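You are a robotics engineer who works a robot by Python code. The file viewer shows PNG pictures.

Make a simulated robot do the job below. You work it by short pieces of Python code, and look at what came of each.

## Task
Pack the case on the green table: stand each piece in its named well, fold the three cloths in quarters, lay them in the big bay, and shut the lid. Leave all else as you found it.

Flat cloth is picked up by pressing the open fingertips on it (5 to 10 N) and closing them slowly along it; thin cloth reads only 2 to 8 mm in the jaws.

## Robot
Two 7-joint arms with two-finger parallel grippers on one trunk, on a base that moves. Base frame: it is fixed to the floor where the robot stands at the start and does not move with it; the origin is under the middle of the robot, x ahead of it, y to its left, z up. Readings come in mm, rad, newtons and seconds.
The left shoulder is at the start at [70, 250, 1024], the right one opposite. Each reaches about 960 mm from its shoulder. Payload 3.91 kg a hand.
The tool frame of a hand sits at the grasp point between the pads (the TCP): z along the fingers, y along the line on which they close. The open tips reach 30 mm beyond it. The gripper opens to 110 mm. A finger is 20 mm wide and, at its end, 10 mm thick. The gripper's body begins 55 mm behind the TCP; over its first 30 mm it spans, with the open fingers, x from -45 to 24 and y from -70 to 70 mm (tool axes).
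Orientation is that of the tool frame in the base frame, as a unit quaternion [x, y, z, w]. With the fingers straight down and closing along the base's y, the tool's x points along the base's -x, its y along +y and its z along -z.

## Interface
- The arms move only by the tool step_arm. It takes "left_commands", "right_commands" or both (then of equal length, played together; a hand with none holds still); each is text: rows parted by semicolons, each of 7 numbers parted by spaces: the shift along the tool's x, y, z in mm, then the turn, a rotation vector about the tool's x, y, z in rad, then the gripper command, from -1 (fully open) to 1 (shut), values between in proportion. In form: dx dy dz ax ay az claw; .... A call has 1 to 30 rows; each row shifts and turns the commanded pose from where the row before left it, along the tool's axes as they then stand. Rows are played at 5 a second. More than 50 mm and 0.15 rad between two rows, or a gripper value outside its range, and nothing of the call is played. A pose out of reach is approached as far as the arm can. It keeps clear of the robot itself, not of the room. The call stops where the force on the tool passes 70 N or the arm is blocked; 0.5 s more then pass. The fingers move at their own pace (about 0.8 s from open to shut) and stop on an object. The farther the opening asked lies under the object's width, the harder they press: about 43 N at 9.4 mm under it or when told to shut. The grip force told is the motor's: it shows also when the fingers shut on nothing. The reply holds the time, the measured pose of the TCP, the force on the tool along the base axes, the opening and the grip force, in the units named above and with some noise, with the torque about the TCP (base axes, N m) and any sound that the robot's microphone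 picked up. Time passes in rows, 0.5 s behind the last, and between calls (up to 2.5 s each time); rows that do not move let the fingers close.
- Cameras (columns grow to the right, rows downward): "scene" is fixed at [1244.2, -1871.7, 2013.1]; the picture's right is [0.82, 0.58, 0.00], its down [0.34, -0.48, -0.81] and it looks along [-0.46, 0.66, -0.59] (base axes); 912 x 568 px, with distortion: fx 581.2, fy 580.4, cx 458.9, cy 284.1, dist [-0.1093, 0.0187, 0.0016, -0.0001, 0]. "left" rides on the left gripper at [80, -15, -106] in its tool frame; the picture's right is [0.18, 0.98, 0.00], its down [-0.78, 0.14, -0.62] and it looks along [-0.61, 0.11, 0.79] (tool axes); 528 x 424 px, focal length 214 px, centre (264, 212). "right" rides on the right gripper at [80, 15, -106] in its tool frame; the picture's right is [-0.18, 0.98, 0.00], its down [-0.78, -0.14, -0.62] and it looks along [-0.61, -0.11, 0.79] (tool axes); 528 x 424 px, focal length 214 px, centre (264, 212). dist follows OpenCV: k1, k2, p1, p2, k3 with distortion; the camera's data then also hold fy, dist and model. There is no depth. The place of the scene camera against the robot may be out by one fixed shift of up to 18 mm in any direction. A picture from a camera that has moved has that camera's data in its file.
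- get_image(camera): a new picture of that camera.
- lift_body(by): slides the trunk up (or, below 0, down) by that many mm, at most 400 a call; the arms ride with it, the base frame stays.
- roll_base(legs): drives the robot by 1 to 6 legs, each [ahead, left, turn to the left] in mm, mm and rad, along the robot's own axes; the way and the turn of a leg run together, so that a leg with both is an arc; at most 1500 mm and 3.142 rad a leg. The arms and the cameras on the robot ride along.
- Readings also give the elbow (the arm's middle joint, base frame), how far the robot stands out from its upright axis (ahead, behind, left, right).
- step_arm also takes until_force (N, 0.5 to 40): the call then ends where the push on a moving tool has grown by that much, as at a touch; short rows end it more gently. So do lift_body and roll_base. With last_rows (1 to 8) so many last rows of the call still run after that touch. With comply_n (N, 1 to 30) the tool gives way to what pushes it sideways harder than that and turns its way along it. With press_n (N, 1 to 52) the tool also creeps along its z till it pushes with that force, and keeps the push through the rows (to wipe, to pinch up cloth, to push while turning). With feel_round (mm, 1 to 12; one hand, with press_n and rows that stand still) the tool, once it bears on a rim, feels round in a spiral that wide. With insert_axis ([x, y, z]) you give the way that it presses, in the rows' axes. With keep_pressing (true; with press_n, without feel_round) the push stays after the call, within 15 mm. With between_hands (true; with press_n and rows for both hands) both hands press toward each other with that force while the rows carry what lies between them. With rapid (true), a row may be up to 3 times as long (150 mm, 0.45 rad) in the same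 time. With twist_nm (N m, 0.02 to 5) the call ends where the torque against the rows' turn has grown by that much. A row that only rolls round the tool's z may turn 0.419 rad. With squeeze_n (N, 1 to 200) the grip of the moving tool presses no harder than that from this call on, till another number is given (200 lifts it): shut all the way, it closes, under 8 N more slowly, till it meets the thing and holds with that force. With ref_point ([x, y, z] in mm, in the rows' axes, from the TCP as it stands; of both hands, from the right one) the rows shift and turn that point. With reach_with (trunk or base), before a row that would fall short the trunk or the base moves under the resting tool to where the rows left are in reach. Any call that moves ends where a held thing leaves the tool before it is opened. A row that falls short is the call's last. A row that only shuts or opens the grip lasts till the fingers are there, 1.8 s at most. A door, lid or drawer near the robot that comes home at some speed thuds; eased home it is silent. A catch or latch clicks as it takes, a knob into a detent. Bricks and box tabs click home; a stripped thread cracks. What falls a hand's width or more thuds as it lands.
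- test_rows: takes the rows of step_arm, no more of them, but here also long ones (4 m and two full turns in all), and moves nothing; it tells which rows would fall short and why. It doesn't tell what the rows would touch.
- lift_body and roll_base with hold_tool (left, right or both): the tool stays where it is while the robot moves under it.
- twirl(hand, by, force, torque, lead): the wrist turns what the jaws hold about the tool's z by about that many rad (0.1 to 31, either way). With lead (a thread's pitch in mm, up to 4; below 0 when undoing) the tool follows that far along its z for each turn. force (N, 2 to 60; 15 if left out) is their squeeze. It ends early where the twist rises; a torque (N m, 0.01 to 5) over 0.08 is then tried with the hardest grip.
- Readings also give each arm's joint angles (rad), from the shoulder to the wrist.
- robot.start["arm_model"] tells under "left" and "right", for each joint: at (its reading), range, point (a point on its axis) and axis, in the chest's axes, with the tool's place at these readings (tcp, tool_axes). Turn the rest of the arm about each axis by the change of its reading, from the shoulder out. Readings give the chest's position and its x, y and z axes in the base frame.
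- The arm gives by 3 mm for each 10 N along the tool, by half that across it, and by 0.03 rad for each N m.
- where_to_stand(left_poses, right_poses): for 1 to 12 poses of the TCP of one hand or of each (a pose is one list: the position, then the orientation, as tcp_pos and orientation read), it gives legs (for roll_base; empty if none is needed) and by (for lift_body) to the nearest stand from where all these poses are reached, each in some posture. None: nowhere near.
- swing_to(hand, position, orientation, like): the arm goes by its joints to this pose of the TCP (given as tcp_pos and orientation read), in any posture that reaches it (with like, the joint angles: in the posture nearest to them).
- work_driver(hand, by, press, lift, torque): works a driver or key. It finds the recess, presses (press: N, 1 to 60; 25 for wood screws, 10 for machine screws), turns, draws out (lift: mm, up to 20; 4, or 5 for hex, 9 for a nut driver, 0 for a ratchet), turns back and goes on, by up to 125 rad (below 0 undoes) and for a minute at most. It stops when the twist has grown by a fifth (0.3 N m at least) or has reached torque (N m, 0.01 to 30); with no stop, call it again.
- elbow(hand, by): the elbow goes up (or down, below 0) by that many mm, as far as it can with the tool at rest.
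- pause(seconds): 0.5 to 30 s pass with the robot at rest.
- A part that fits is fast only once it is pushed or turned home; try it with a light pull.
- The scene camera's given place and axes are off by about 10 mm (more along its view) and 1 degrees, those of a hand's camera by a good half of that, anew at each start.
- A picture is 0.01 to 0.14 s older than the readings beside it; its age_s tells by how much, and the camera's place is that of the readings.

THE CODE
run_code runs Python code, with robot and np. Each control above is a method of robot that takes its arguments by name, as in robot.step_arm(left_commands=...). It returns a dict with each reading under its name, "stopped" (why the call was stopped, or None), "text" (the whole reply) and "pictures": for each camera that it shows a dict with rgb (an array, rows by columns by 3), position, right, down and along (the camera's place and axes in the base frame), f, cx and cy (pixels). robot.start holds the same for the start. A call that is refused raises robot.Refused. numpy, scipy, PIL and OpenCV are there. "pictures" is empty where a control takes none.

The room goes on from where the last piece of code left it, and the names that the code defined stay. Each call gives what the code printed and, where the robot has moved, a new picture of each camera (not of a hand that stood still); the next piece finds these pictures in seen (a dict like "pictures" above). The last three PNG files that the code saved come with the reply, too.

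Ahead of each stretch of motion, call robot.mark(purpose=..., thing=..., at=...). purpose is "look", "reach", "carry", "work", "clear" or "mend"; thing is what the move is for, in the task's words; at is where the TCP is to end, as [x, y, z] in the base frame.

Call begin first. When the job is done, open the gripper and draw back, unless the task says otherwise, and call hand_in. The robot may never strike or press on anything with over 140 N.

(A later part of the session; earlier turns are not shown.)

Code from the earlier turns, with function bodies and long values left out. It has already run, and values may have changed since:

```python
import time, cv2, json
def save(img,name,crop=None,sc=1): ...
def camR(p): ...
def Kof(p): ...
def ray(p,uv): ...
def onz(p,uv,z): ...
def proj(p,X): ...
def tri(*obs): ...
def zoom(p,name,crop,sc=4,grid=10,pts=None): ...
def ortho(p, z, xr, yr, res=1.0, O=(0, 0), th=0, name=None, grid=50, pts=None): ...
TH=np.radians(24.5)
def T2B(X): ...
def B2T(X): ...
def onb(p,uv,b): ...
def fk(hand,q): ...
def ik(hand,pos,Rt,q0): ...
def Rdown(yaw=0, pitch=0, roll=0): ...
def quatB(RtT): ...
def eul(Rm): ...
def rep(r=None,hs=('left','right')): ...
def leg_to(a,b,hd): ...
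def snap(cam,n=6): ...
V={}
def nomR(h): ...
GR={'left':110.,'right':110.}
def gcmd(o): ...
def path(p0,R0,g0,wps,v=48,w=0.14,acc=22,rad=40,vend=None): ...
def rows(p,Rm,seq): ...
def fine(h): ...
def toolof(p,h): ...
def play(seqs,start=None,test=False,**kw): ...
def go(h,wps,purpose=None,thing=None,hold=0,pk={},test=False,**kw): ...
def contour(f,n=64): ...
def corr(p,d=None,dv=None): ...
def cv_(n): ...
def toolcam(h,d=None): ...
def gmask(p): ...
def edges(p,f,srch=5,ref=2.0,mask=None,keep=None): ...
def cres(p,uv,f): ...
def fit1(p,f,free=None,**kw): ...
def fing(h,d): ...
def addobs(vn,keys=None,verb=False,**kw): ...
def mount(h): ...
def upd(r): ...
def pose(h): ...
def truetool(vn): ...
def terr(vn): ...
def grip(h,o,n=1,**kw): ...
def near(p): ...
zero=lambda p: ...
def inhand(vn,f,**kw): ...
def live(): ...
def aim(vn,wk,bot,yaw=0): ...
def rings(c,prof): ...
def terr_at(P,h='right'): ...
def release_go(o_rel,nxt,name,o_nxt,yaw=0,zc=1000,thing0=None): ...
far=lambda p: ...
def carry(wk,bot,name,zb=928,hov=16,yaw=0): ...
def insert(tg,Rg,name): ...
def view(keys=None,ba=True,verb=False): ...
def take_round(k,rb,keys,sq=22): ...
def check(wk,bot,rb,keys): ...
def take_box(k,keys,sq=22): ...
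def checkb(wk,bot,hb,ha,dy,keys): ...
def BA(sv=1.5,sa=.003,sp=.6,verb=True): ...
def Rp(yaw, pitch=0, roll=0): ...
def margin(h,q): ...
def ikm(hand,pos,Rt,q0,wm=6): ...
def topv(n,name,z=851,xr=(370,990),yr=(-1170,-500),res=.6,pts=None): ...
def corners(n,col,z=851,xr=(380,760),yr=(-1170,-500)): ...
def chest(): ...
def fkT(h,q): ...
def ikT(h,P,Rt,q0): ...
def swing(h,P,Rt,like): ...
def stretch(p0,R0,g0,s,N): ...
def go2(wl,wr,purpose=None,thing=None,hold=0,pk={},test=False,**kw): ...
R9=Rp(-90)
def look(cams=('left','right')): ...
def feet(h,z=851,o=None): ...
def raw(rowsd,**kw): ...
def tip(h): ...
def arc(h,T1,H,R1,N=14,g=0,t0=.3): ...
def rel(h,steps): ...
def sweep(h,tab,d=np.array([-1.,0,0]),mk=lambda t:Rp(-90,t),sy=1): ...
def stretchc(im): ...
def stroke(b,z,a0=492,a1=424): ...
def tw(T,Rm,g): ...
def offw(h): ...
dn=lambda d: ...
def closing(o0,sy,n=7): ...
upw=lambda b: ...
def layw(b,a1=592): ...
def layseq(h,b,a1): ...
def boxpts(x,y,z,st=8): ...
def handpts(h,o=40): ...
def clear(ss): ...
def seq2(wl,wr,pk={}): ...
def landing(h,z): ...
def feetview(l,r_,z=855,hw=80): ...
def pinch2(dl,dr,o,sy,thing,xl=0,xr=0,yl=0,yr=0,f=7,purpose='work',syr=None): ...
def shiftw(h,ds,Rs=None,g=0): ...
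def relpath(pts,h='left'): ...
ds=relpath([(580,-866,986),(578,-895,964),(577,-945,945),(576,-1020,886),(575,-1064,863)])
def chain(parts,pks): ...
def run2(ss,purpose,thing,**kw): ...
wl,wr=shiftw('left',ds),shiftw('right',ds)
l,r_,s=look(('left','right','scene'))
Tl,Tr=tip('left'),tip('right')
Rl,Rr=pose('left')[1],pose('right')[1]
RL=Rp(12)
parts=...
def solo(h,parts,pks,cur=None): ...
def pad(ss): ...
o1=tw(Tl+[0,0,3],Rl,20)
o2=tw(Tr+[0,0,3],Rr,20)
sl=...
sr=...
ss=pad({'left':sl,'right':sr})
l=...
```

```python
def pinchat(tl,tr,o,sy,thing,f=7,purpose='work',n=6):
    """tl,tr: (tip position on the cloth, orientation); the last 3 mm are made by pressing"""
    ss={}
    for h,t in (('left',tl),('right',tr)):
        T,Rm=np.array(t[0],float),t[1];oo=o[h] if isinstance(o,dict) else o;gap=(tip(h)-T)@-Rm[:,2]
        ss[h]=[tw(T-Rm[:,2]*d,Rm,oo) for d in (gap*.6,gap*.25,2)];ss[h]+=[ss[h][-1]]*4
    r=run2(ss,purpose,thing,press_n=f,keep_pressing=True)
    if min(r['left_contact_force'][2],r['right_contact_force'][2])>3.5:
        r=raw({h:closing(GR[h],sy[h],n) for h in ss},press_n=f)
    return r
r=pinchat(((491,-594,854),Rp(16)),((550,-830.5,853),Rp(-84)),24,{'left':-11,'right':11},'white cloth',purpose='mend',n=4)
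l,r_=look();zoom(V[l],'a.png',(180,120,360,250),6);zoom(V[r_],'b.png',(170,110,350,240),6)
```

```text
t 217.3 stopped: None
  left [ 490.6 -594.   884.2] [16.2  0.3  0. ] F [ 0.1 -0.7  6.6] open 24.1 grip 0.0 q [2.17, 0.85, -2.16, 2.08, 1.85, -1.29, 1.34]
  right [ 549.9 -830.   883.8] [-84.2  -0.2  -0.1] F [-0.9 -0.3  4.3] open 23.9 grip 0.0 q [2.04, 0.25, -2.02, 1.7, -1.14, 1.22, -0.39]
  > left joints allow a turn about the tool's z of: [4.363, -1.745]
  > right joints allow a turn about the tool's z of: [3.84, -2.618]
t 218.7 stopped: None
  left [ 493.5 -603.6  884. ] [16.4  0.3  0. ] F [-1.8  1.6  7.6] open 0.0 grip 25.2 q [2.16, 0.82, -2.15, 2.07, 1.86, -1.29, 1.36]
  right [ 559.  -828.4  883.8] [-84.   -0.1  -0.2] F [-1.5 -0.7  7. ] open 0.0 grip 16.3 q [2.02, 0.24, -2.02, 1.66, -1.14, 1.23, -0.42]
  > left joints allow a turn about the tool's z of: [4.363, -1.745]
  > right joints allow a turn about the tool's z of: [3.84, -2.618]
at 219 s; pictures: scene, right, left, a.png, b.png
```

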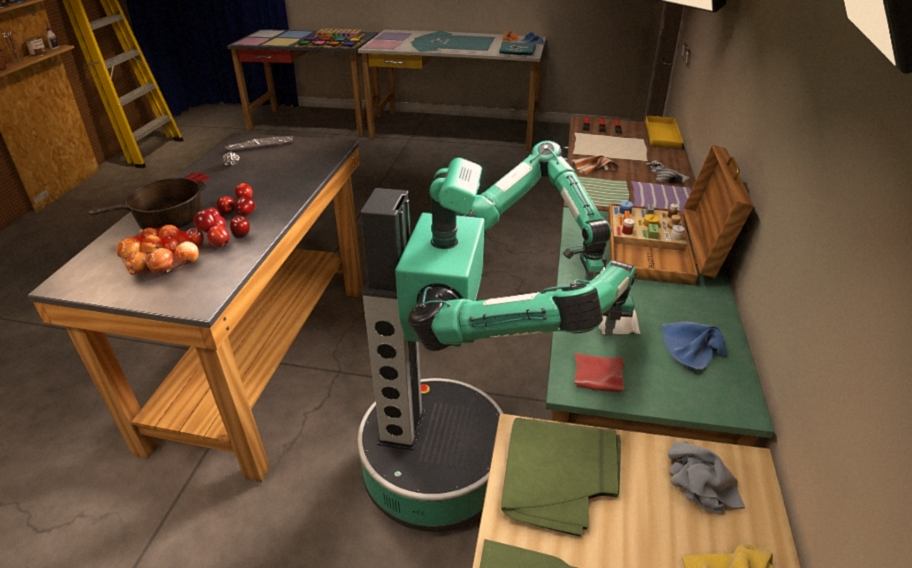

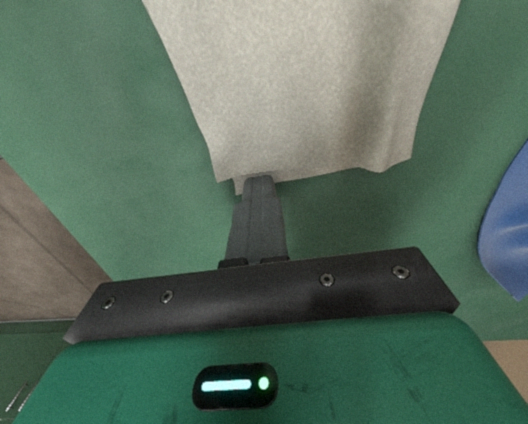

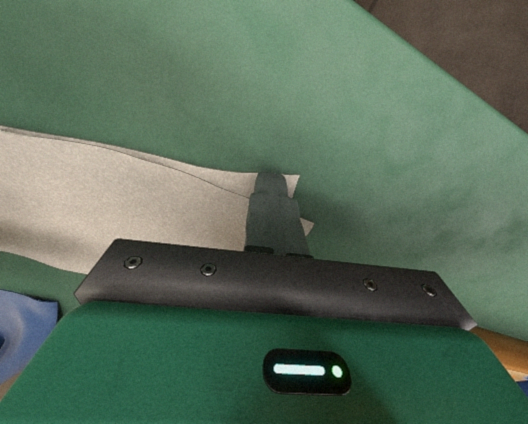

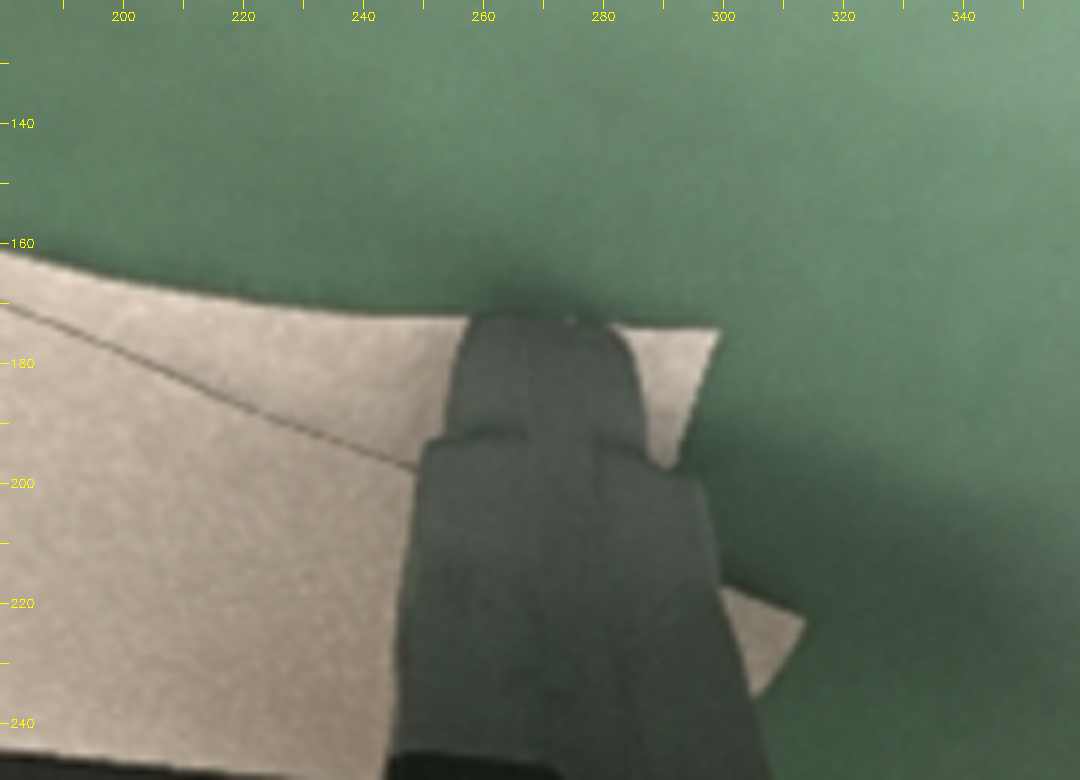

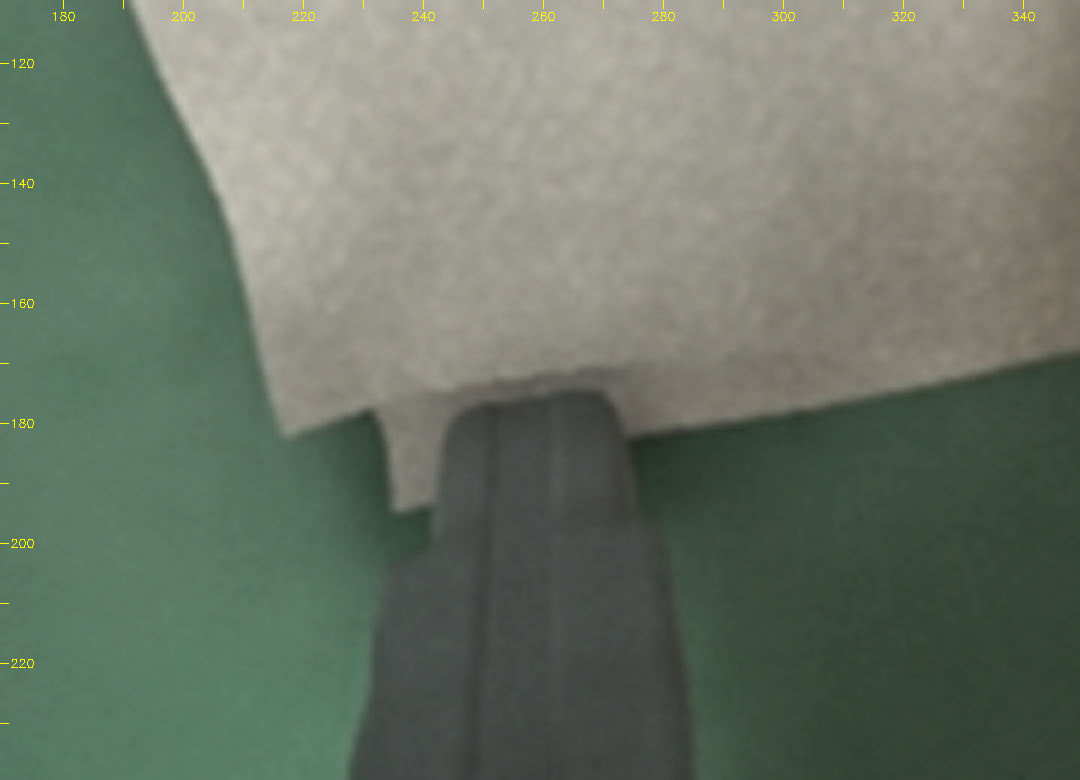

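```python
import inspect
ns = look(('left','right','scene'))
print(ns)
for h in ('left','right'):
    print(h, pose(h)[0].round(1), tip(h).round(1), GR[h] if isinstance(GR,dict) else GR)
```

```text
['l28', 'r53', 's17']
left [ 493.5 -603.6  884. ] [ 493.6 -603.5  854. ] 0.0
right [ 559.  -828.4  883.8] [ 558.9 -828.4  853.8] 0.0
at 219 s; pictures: none, as the robot has not moved
```

```python
from PIL import Image
Image.fromarray(np.hstack([cv2.resize(V['l28']['rgb'],None,fx=1.6,fy=1.6,interpolation=cv2.INTER_CUBIC),cv2.resize(V['r53']['rgb'],None,fx=1.6,fy=1.6,interpolation=cv2.INTER_CUBIC)])).save('a.png')
zoom(V['s17'],'b.png',(300,120,720,420),3,20)
ortho(cv_('s17'),853,(380,1000),(-1200,-300),0.8,th=TH,name='c.png')
```

```text
at 219 s; pictures: a.png, b.png, c.png
```

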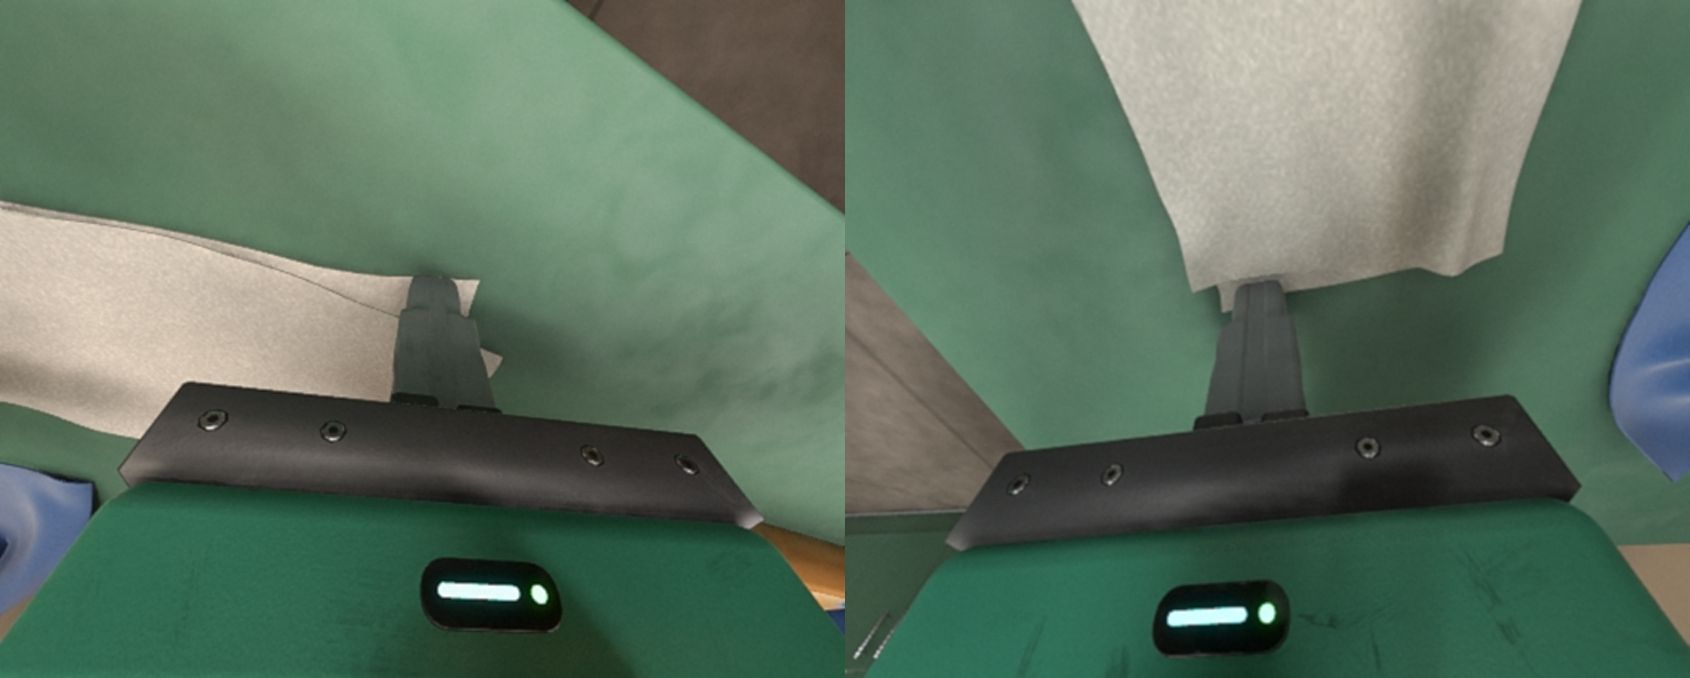

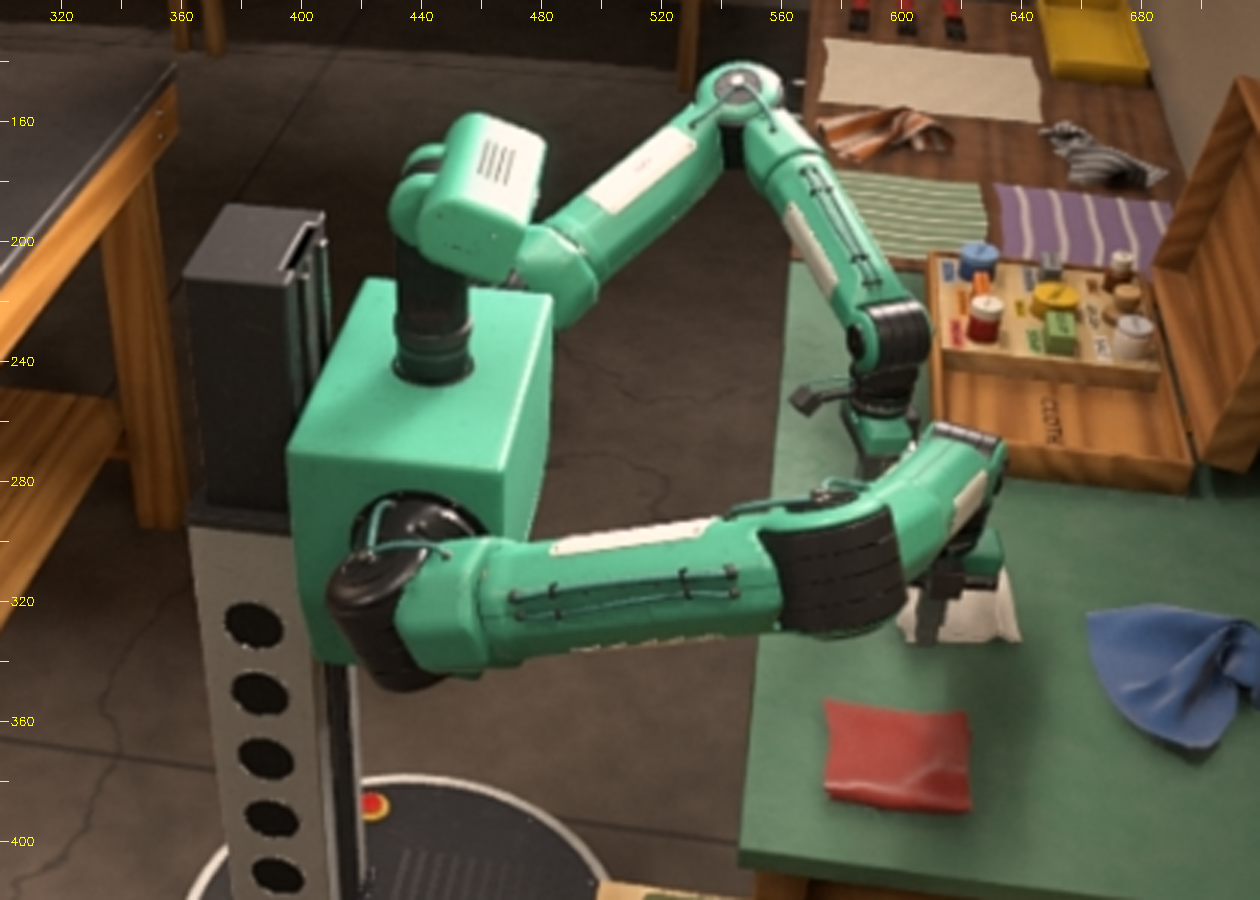

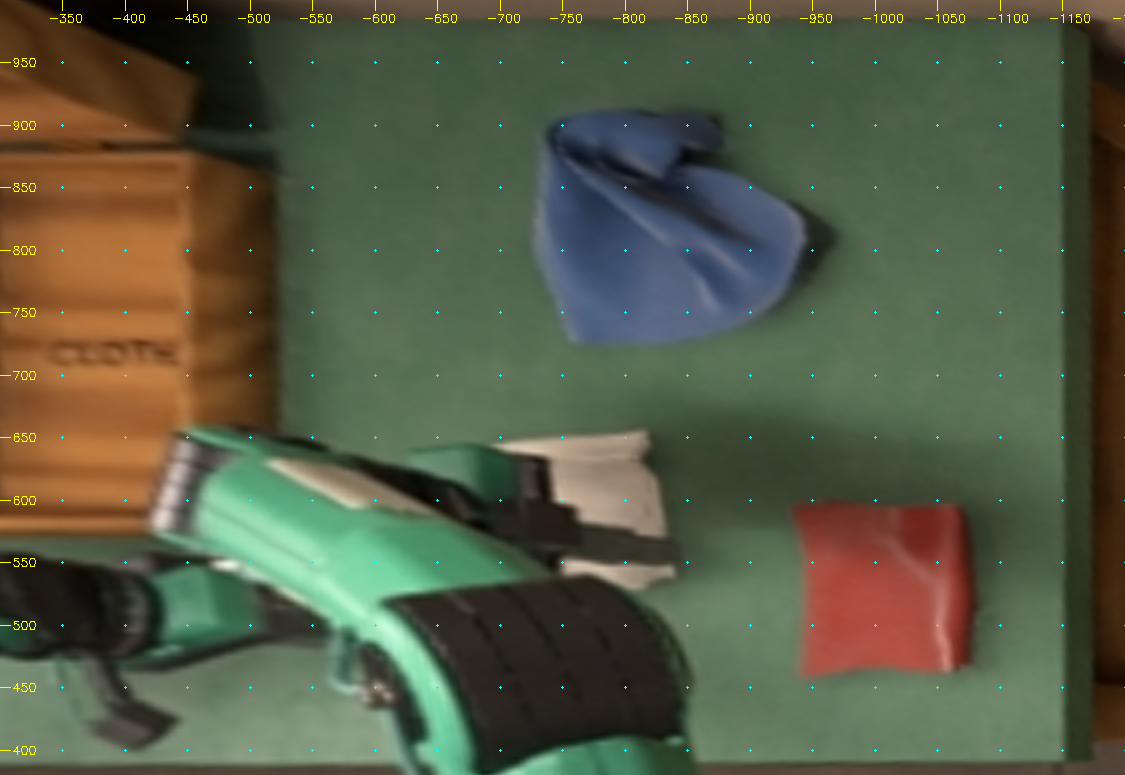

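```python
print([k for k in V][-24:])
ks=[k for k in V if k[0]=='l'][-5:-1]
print(ks)
ims=[cv2.resize(V[k]['rgb'],None,fx=1.5,fy=1.5,interpolation=cv2.INTER_CUBIC) for k in ks]
Image.fromarray(np.vstack([np.hstack(ims[:2]),np.hstack(ims[2:])])).save('a.png')
ks=[k for k in V if k[0]=='r'][-5:-1]
print(ks)
ims=[cv2.resize(V[k]['rgb'],None,fx=1.5,fy=1.5,interpolation=cv2.INTER_CUBIC) for k in ks]
Image.fromarray(np.vstack([np.hstack(ims[:2]),np.hstack(ims[2:])])).save('b.png')
```

```text
['s12', 'l20', 'r45', 's13', 'l21', 'r46', 'l22', 'r47', 'l23', 'r48', 's14', 'l24', 'r49', 's15', 'l25', 'r50', 's16', 'l26', 'r51', 'l27', 'r52', 'l28', 'r53', 's17']
['l24', 'l25', 'l26', 'l27']
['r49', 'r50', 'r51', 'r52']
at 219 s; pictures: a.png, b.png
```

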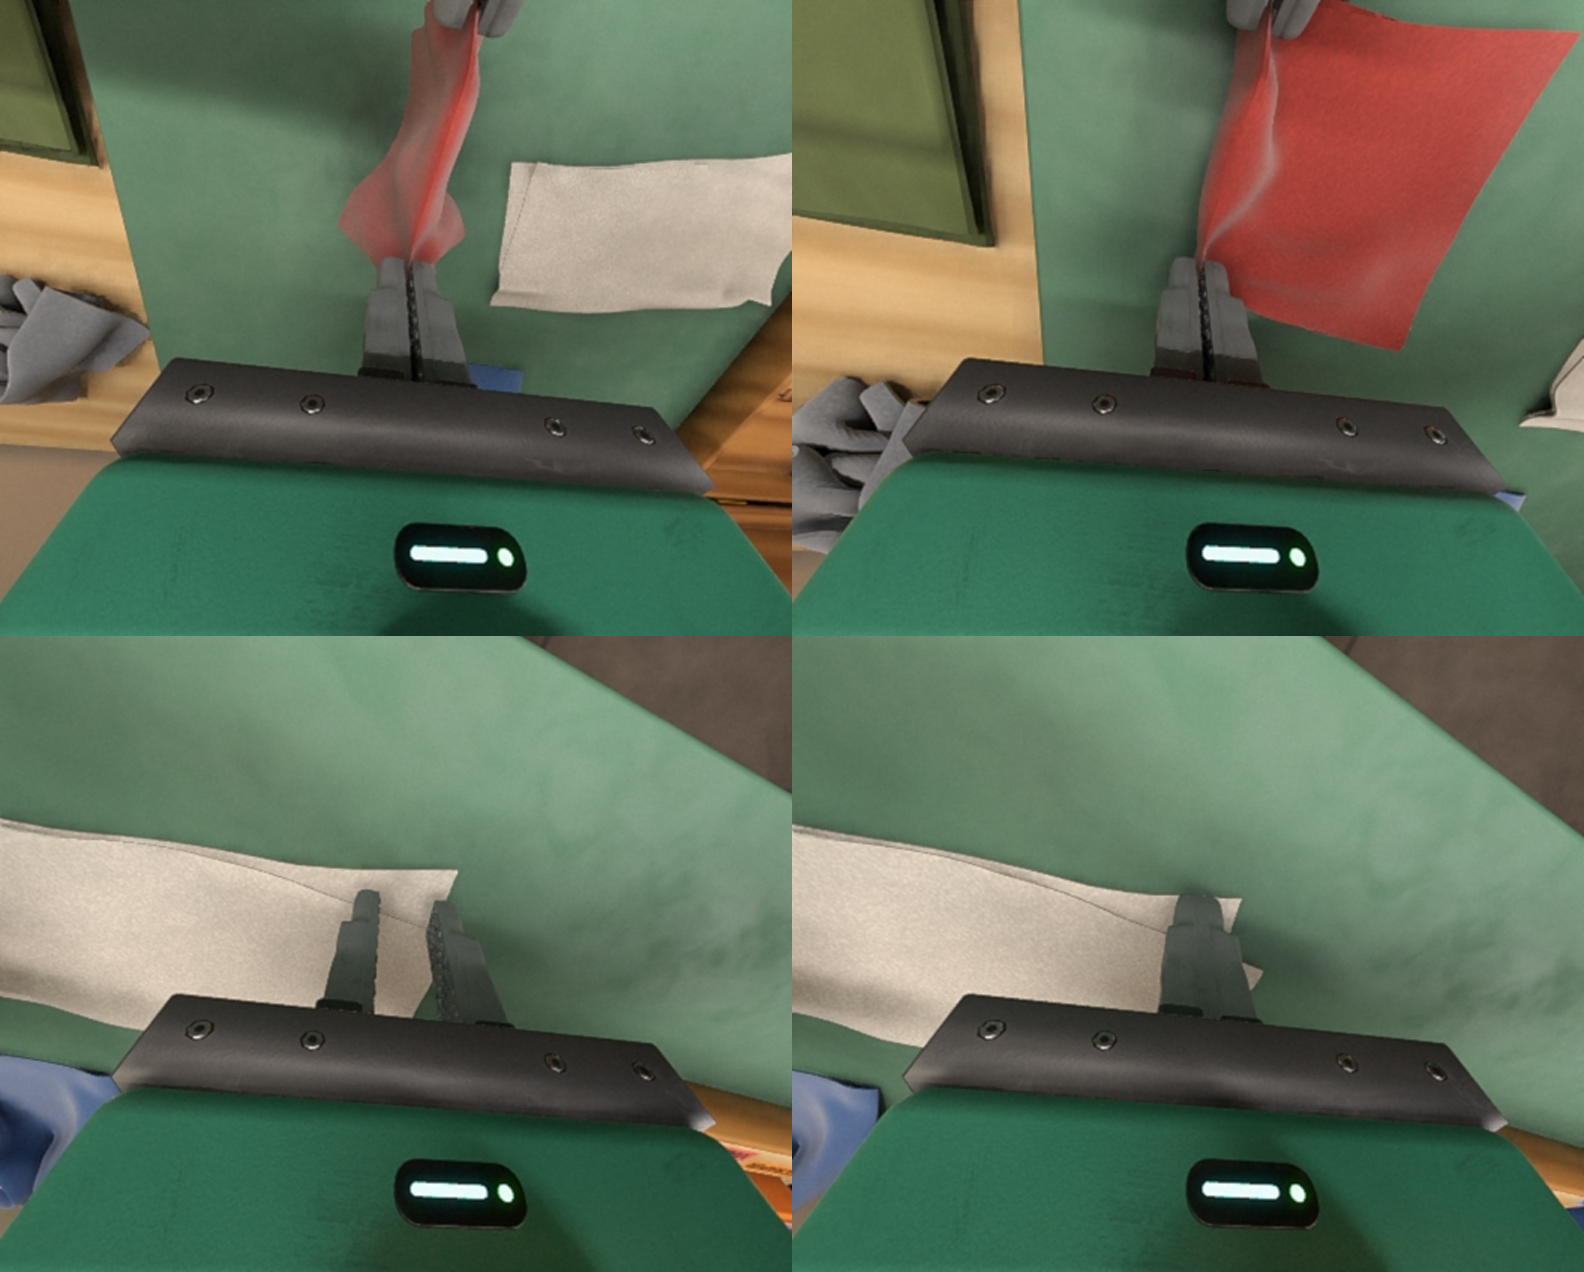

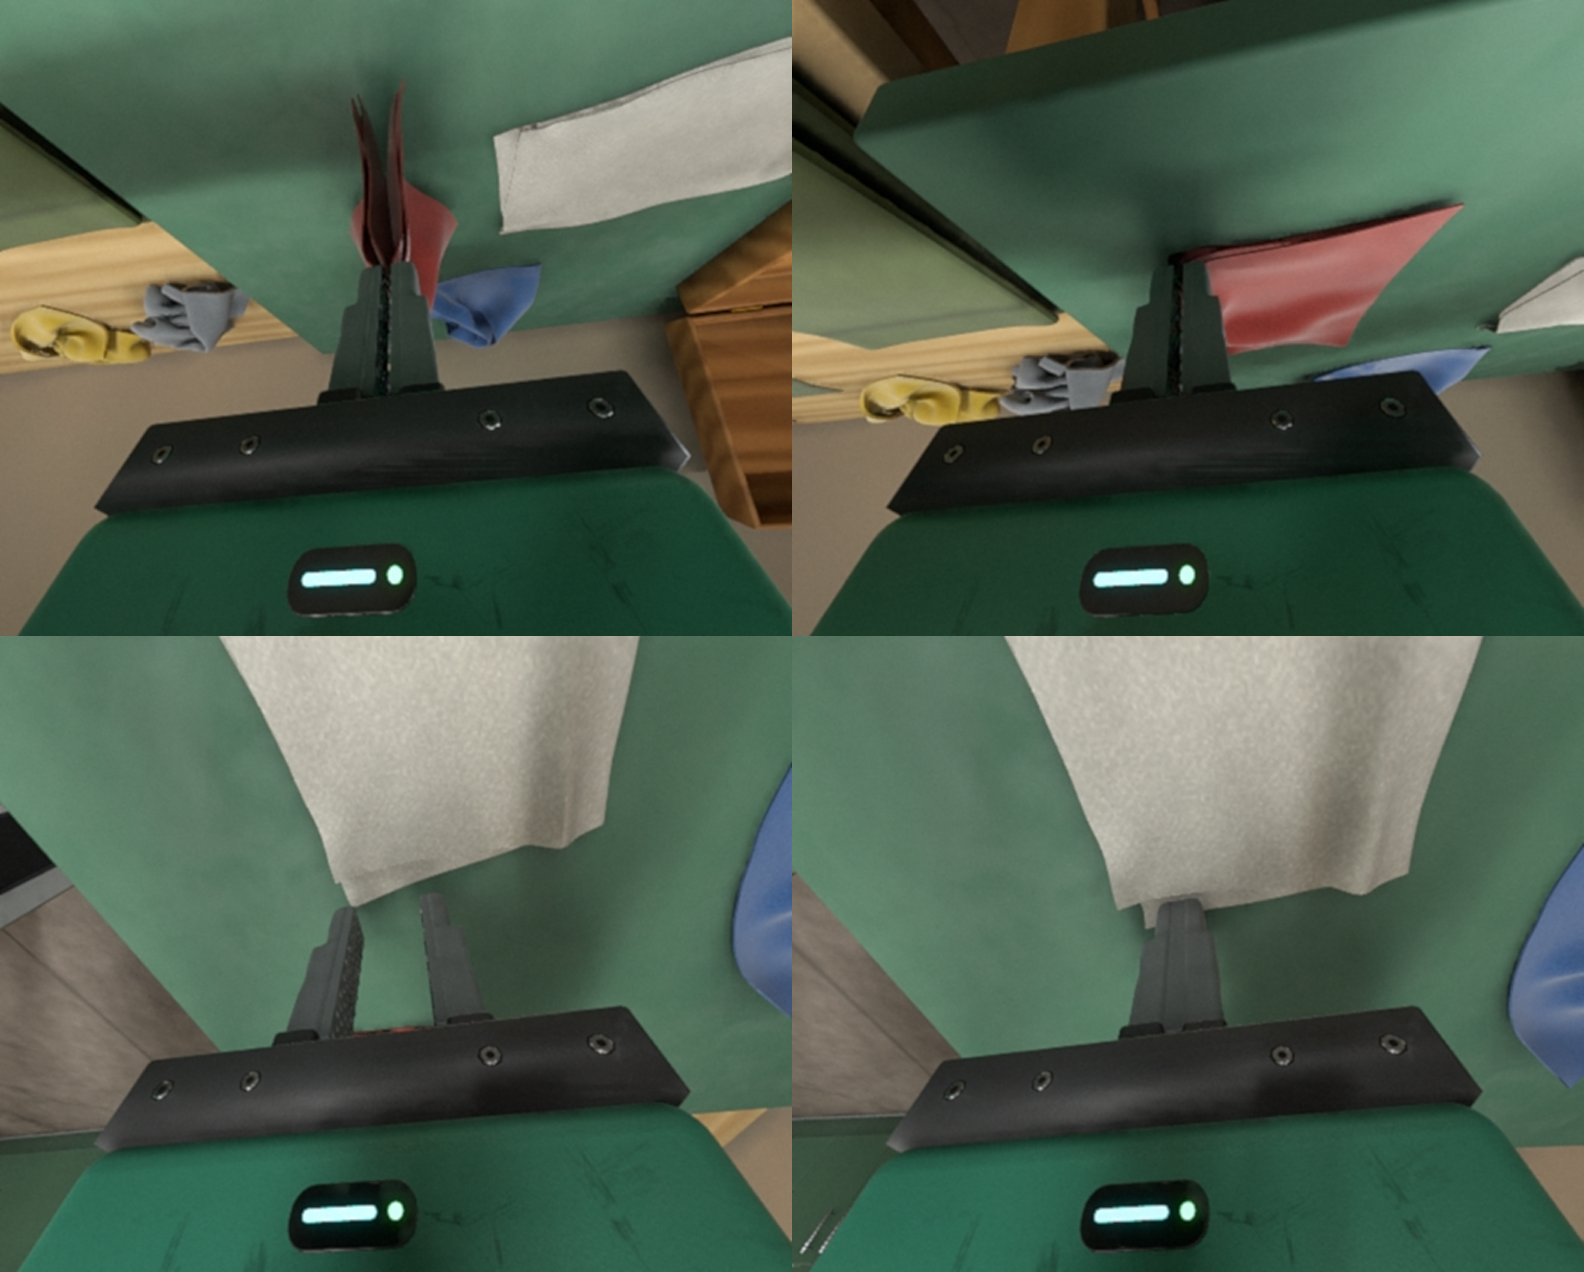

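```python
ims=[]
for k in ('l24','r49','l23','r48'):
    ortho(cv_(k),853,(440,700),(-880,-500),0.5,th=TH,name='t.png',grid=20)
    im=np.array(Image.open('t.png'));cv2.putText(im,k,(600,500),0,1,(255,0,255),2);ims.append(im)
Image.fromarray(np.vstack([np.hstack(ims[:2]),np.hstack(ims[2:])])).save('a.png')
ims=[]
for k in ('s13','s14','s15','s16'):
    ortho(cv_(k),853,(440,700),(-880,-500),0.5,th=TH,name='t.png',grid=20)
    im=np.array(Image.open('t.png'));cv2.putText(im,k,(600,500),0,1,(255,0,255),2);ims.append(im)
Image.fromarray(np.vstack([np.hstack(ims[:2]),np.hstack(ims[2:])])).save('b.png')
ks=[k for k in V if k[0]=='l'][-17:-8]
print(ks)
ims=[V[k]['rgb'] for k in ks]
Image.fromarray(np.vstack([np.hstack(ims[:3]),np.hstack(ims[3:6]),np.hstack(ims[6:9])])).save('c.png')
```

```text
['l12', 'l13', 'l14', 'l15', 'l16', 'l17', 'l18', 'l19', 'l20']
at 219 s; pictures: t.png, b.png, c.png
```

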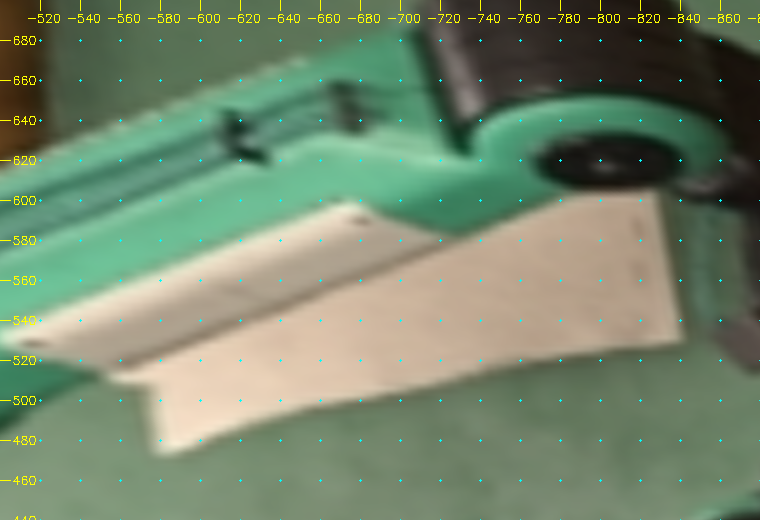

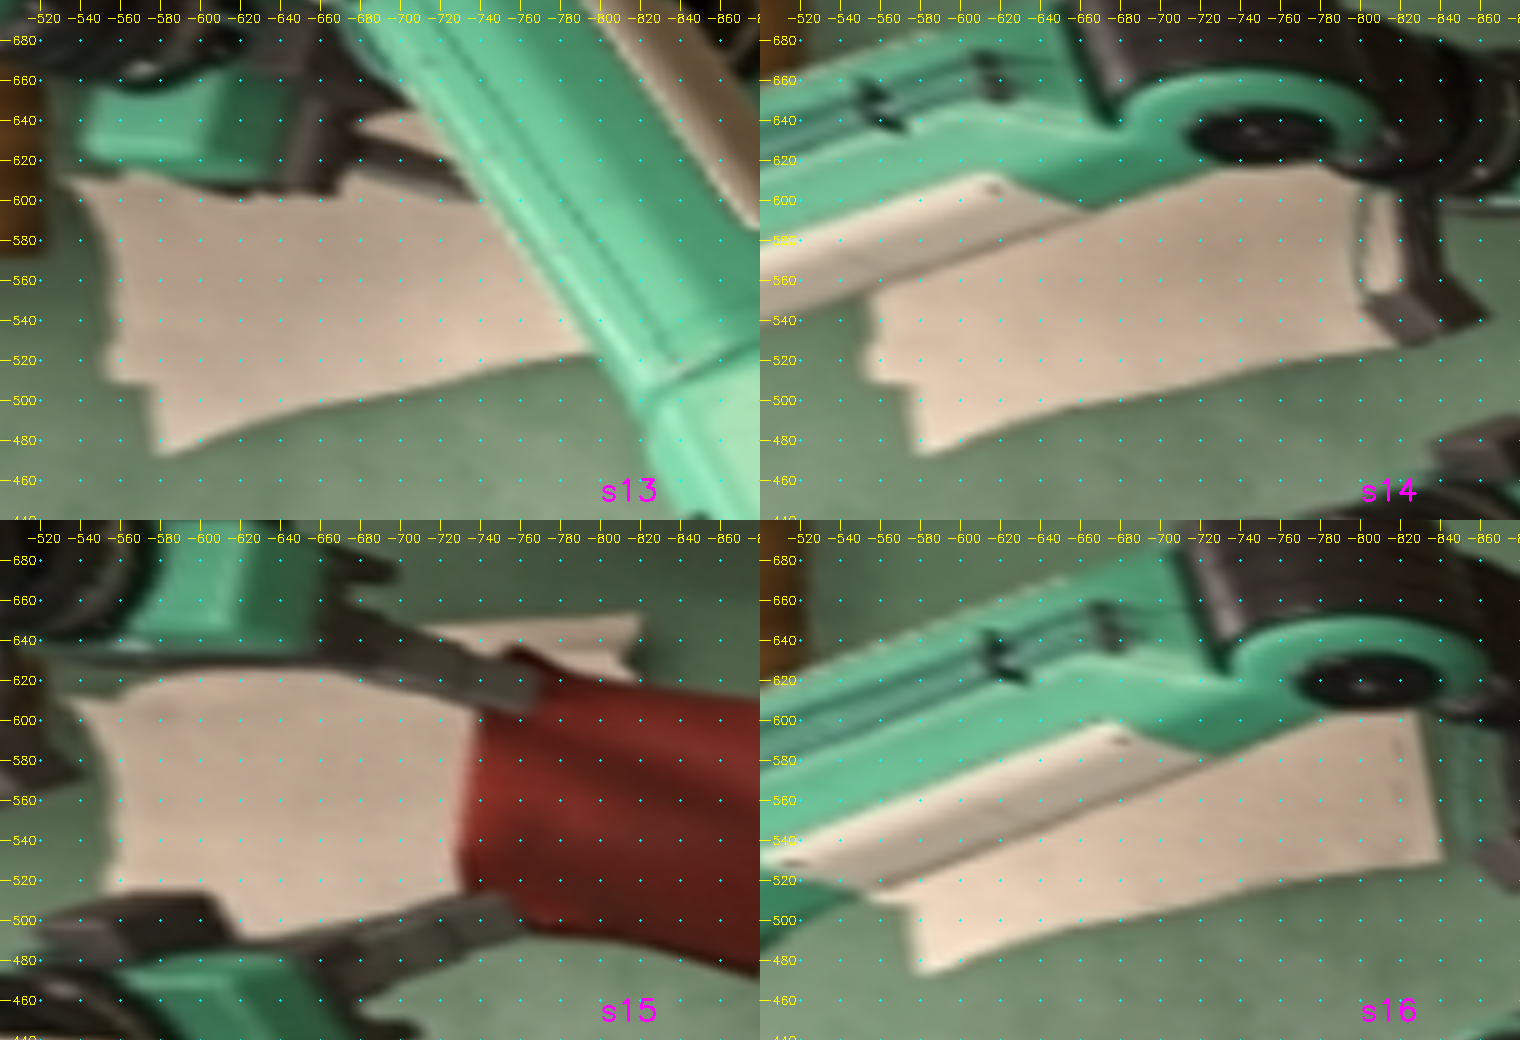

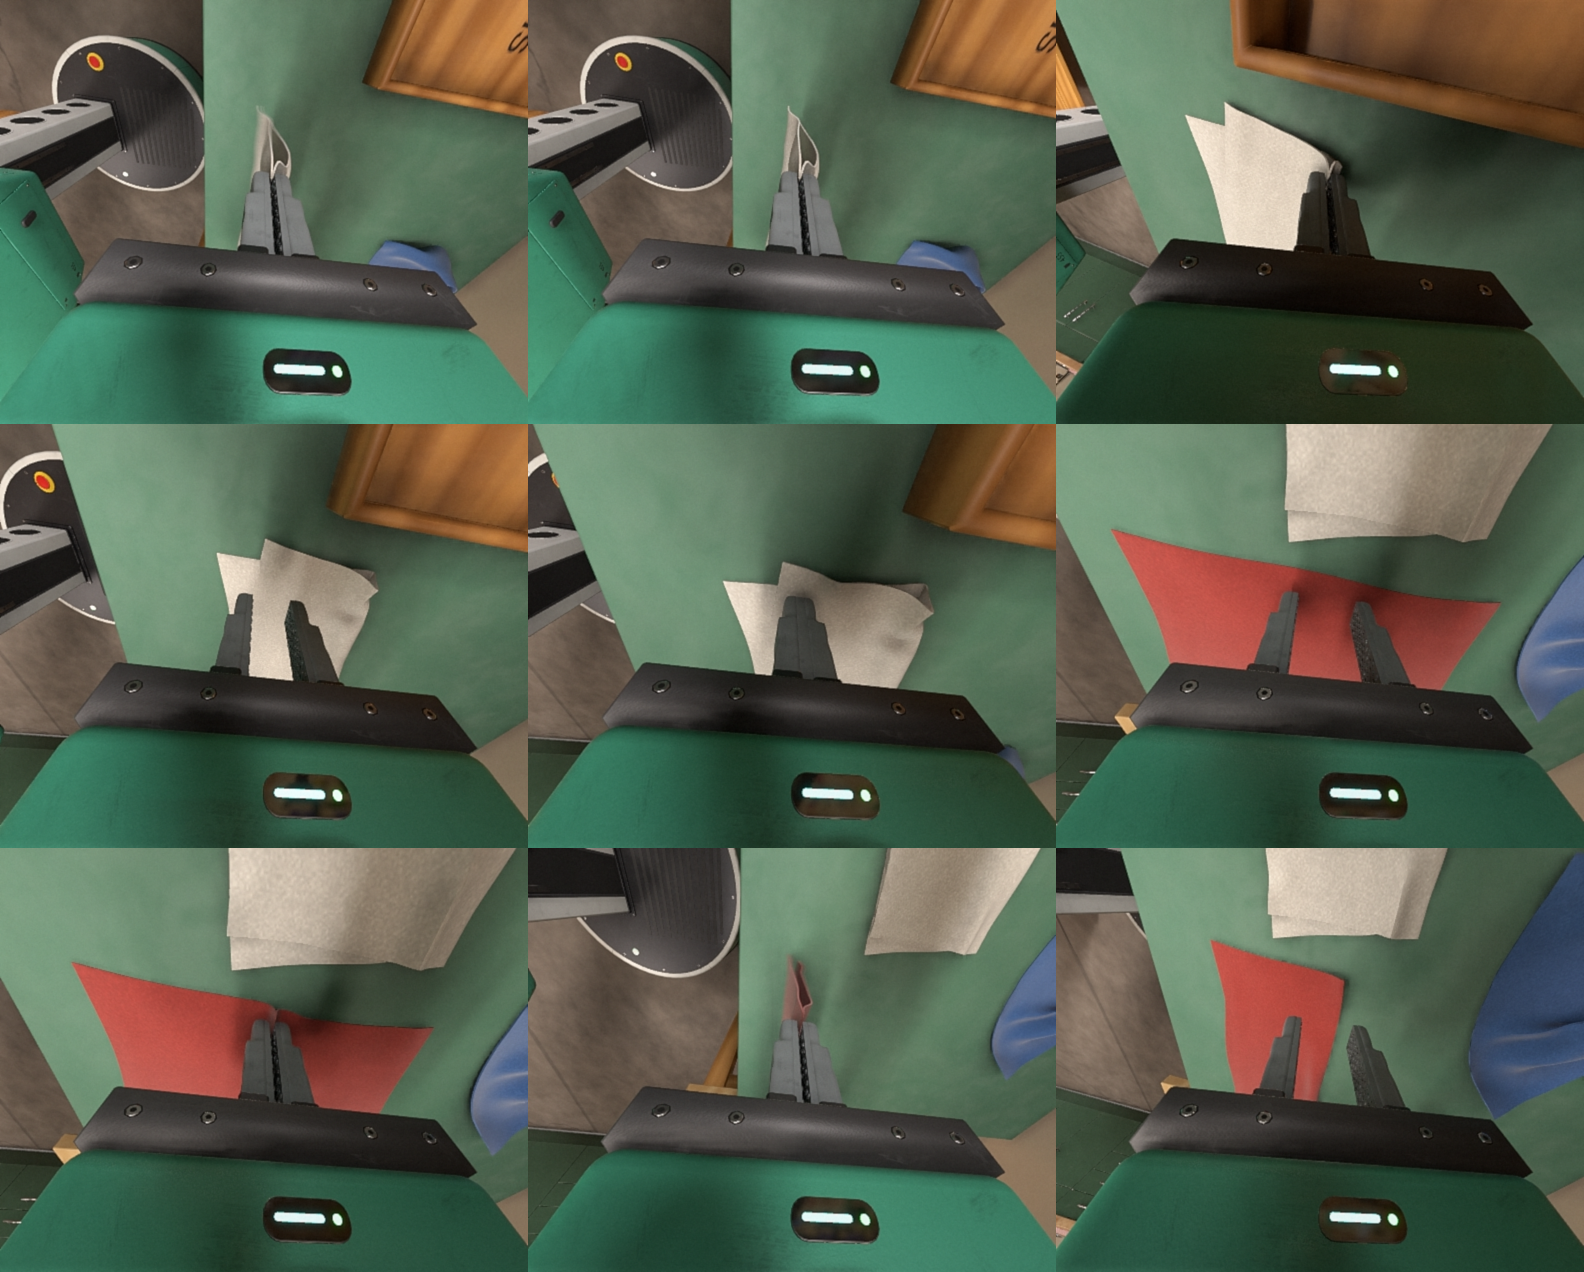

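```python
ims=[]
for k in ('l26','l28'):
    ortho(cv_(k),852,(450,570),(-700,-530),0.22,th=TH,name='t.png',grid=10)
    im=np.array(Image.open('t.png'));cv2.putText(im,k,(600,500),0,1,(255,0,255),2);ims.append(im)
top=np.hstack(ims);ims=[]
for k in ('r51','r53'):
    ortho(cv_(k),852,(500,660),(-880,-710),0.22,th=TH,name='t.png',grid=10)
    im=np.array(Image.open('t.png'));cv2.putText(im,k,(600,500),0,1,(255,0,255),2);ims.append(im)
Image.fromarray(top).save('a.png');Image.fromarray(np.hstack(ims)).save('b.png')
import os;os.remove('t.png')
```

```text
at 219 s; pictures: a.png, b.png
```

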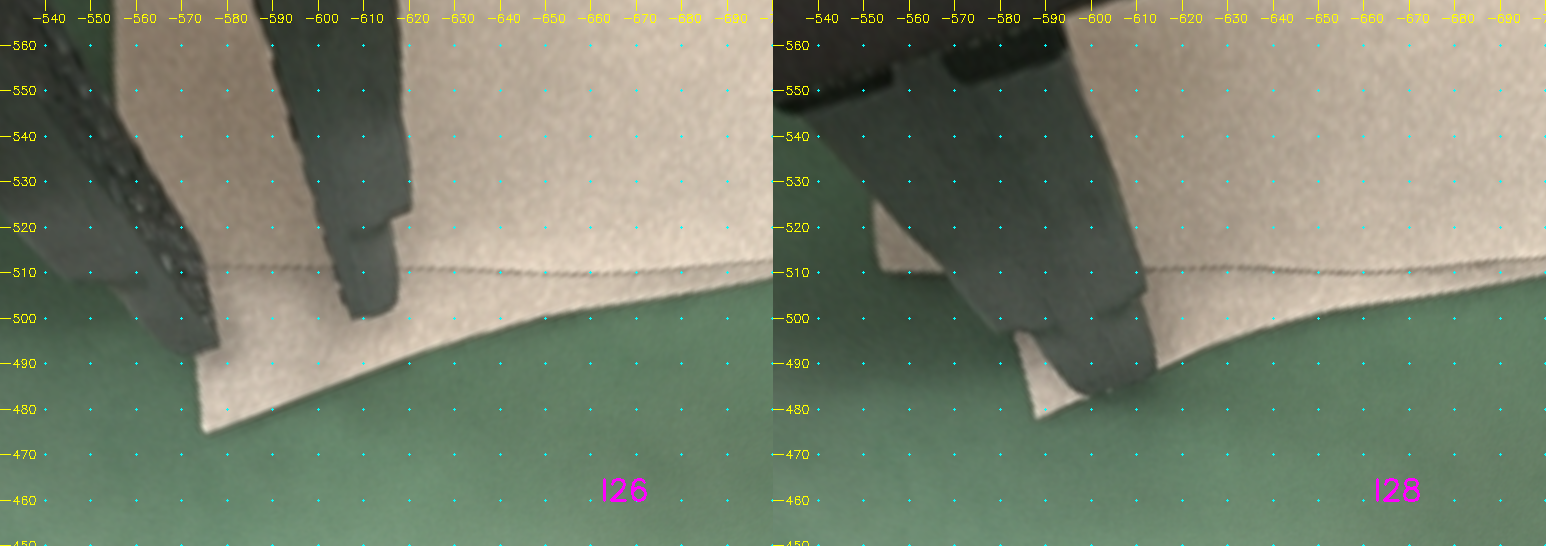

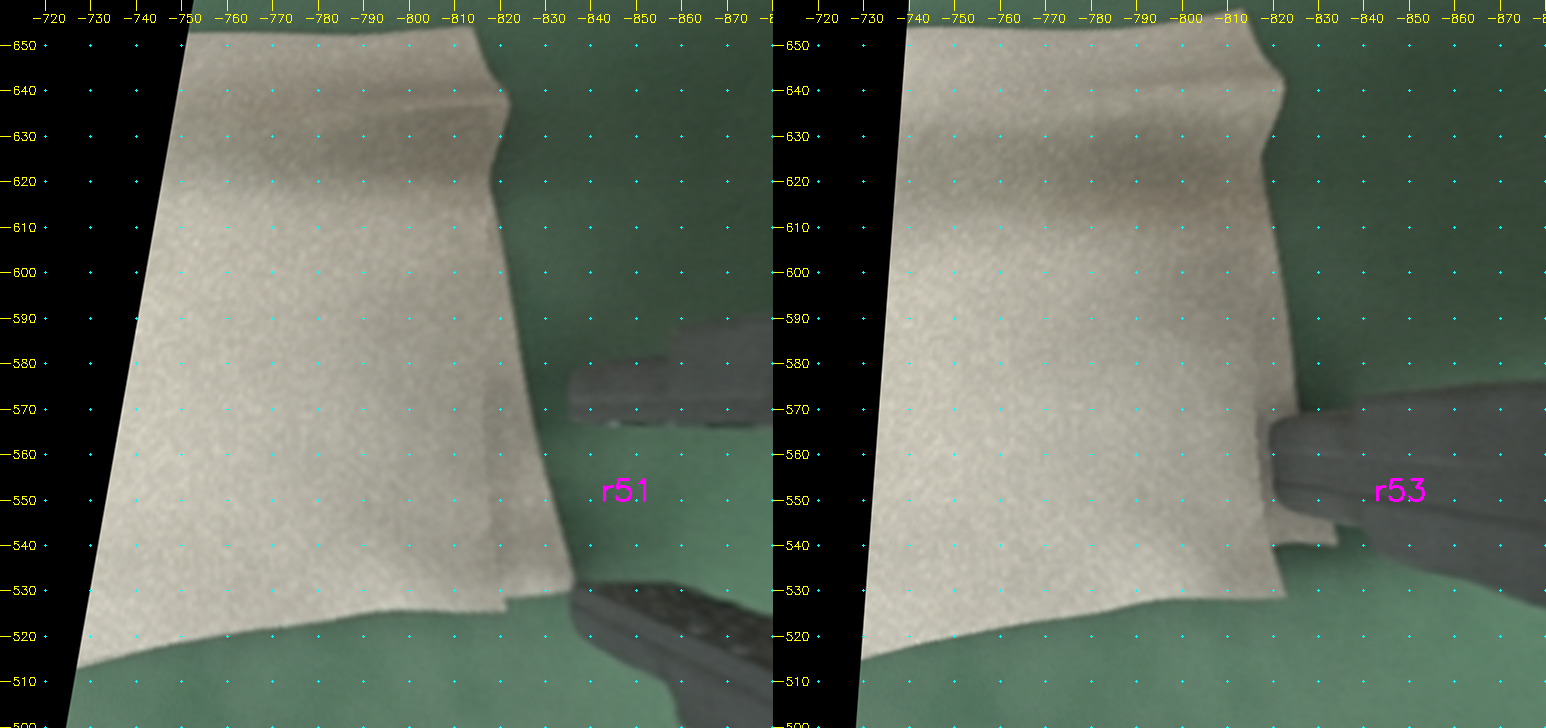

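```python
r=go2(shiftw('left',[(0,0,10)]),shiftw('right',[(0,0,10)]),'mend','white cloth',pk=dict(v=8,acc=5))
ns=look(('left','right'));print(ns)
ortho(cv_(ns[0]),852,(450,570),(-700,-530),0.22,th=TH,name='a.png',grid=10)
ortho(cv_(ns[1]),852,(500,660),(-880,-710),0.22,th=TH,name='b.png',grid=10)
```

```text
t 220.4 stopped: None
  left [ 493.7 -604.3  890.5] [16.3  0.1 -0.1] F [-0.8 -0.2  0.2] open 0.0 grip 25.0 q [2.17, 0.82, -2.14, 2.07, 1.87, -1.3, 1.36]
  right [ 560.4 -829.4  891.1] [-84.1   0.   -0.2] F [-0.  -0.5  0.4] open 0.0 grip 16.4 q [2.04, 0.25, -2.01, 1.66, -1.13, 1.25, -0.42]
  > left joints allow a turn about the tool's z of: [4.363, -1.745]
  > right joints allow a turn about the tool's z of: [3.84, -2.618]
['l29', 'r54']
at 220 s; pictures: scene, right, left, a.png, b.png
```

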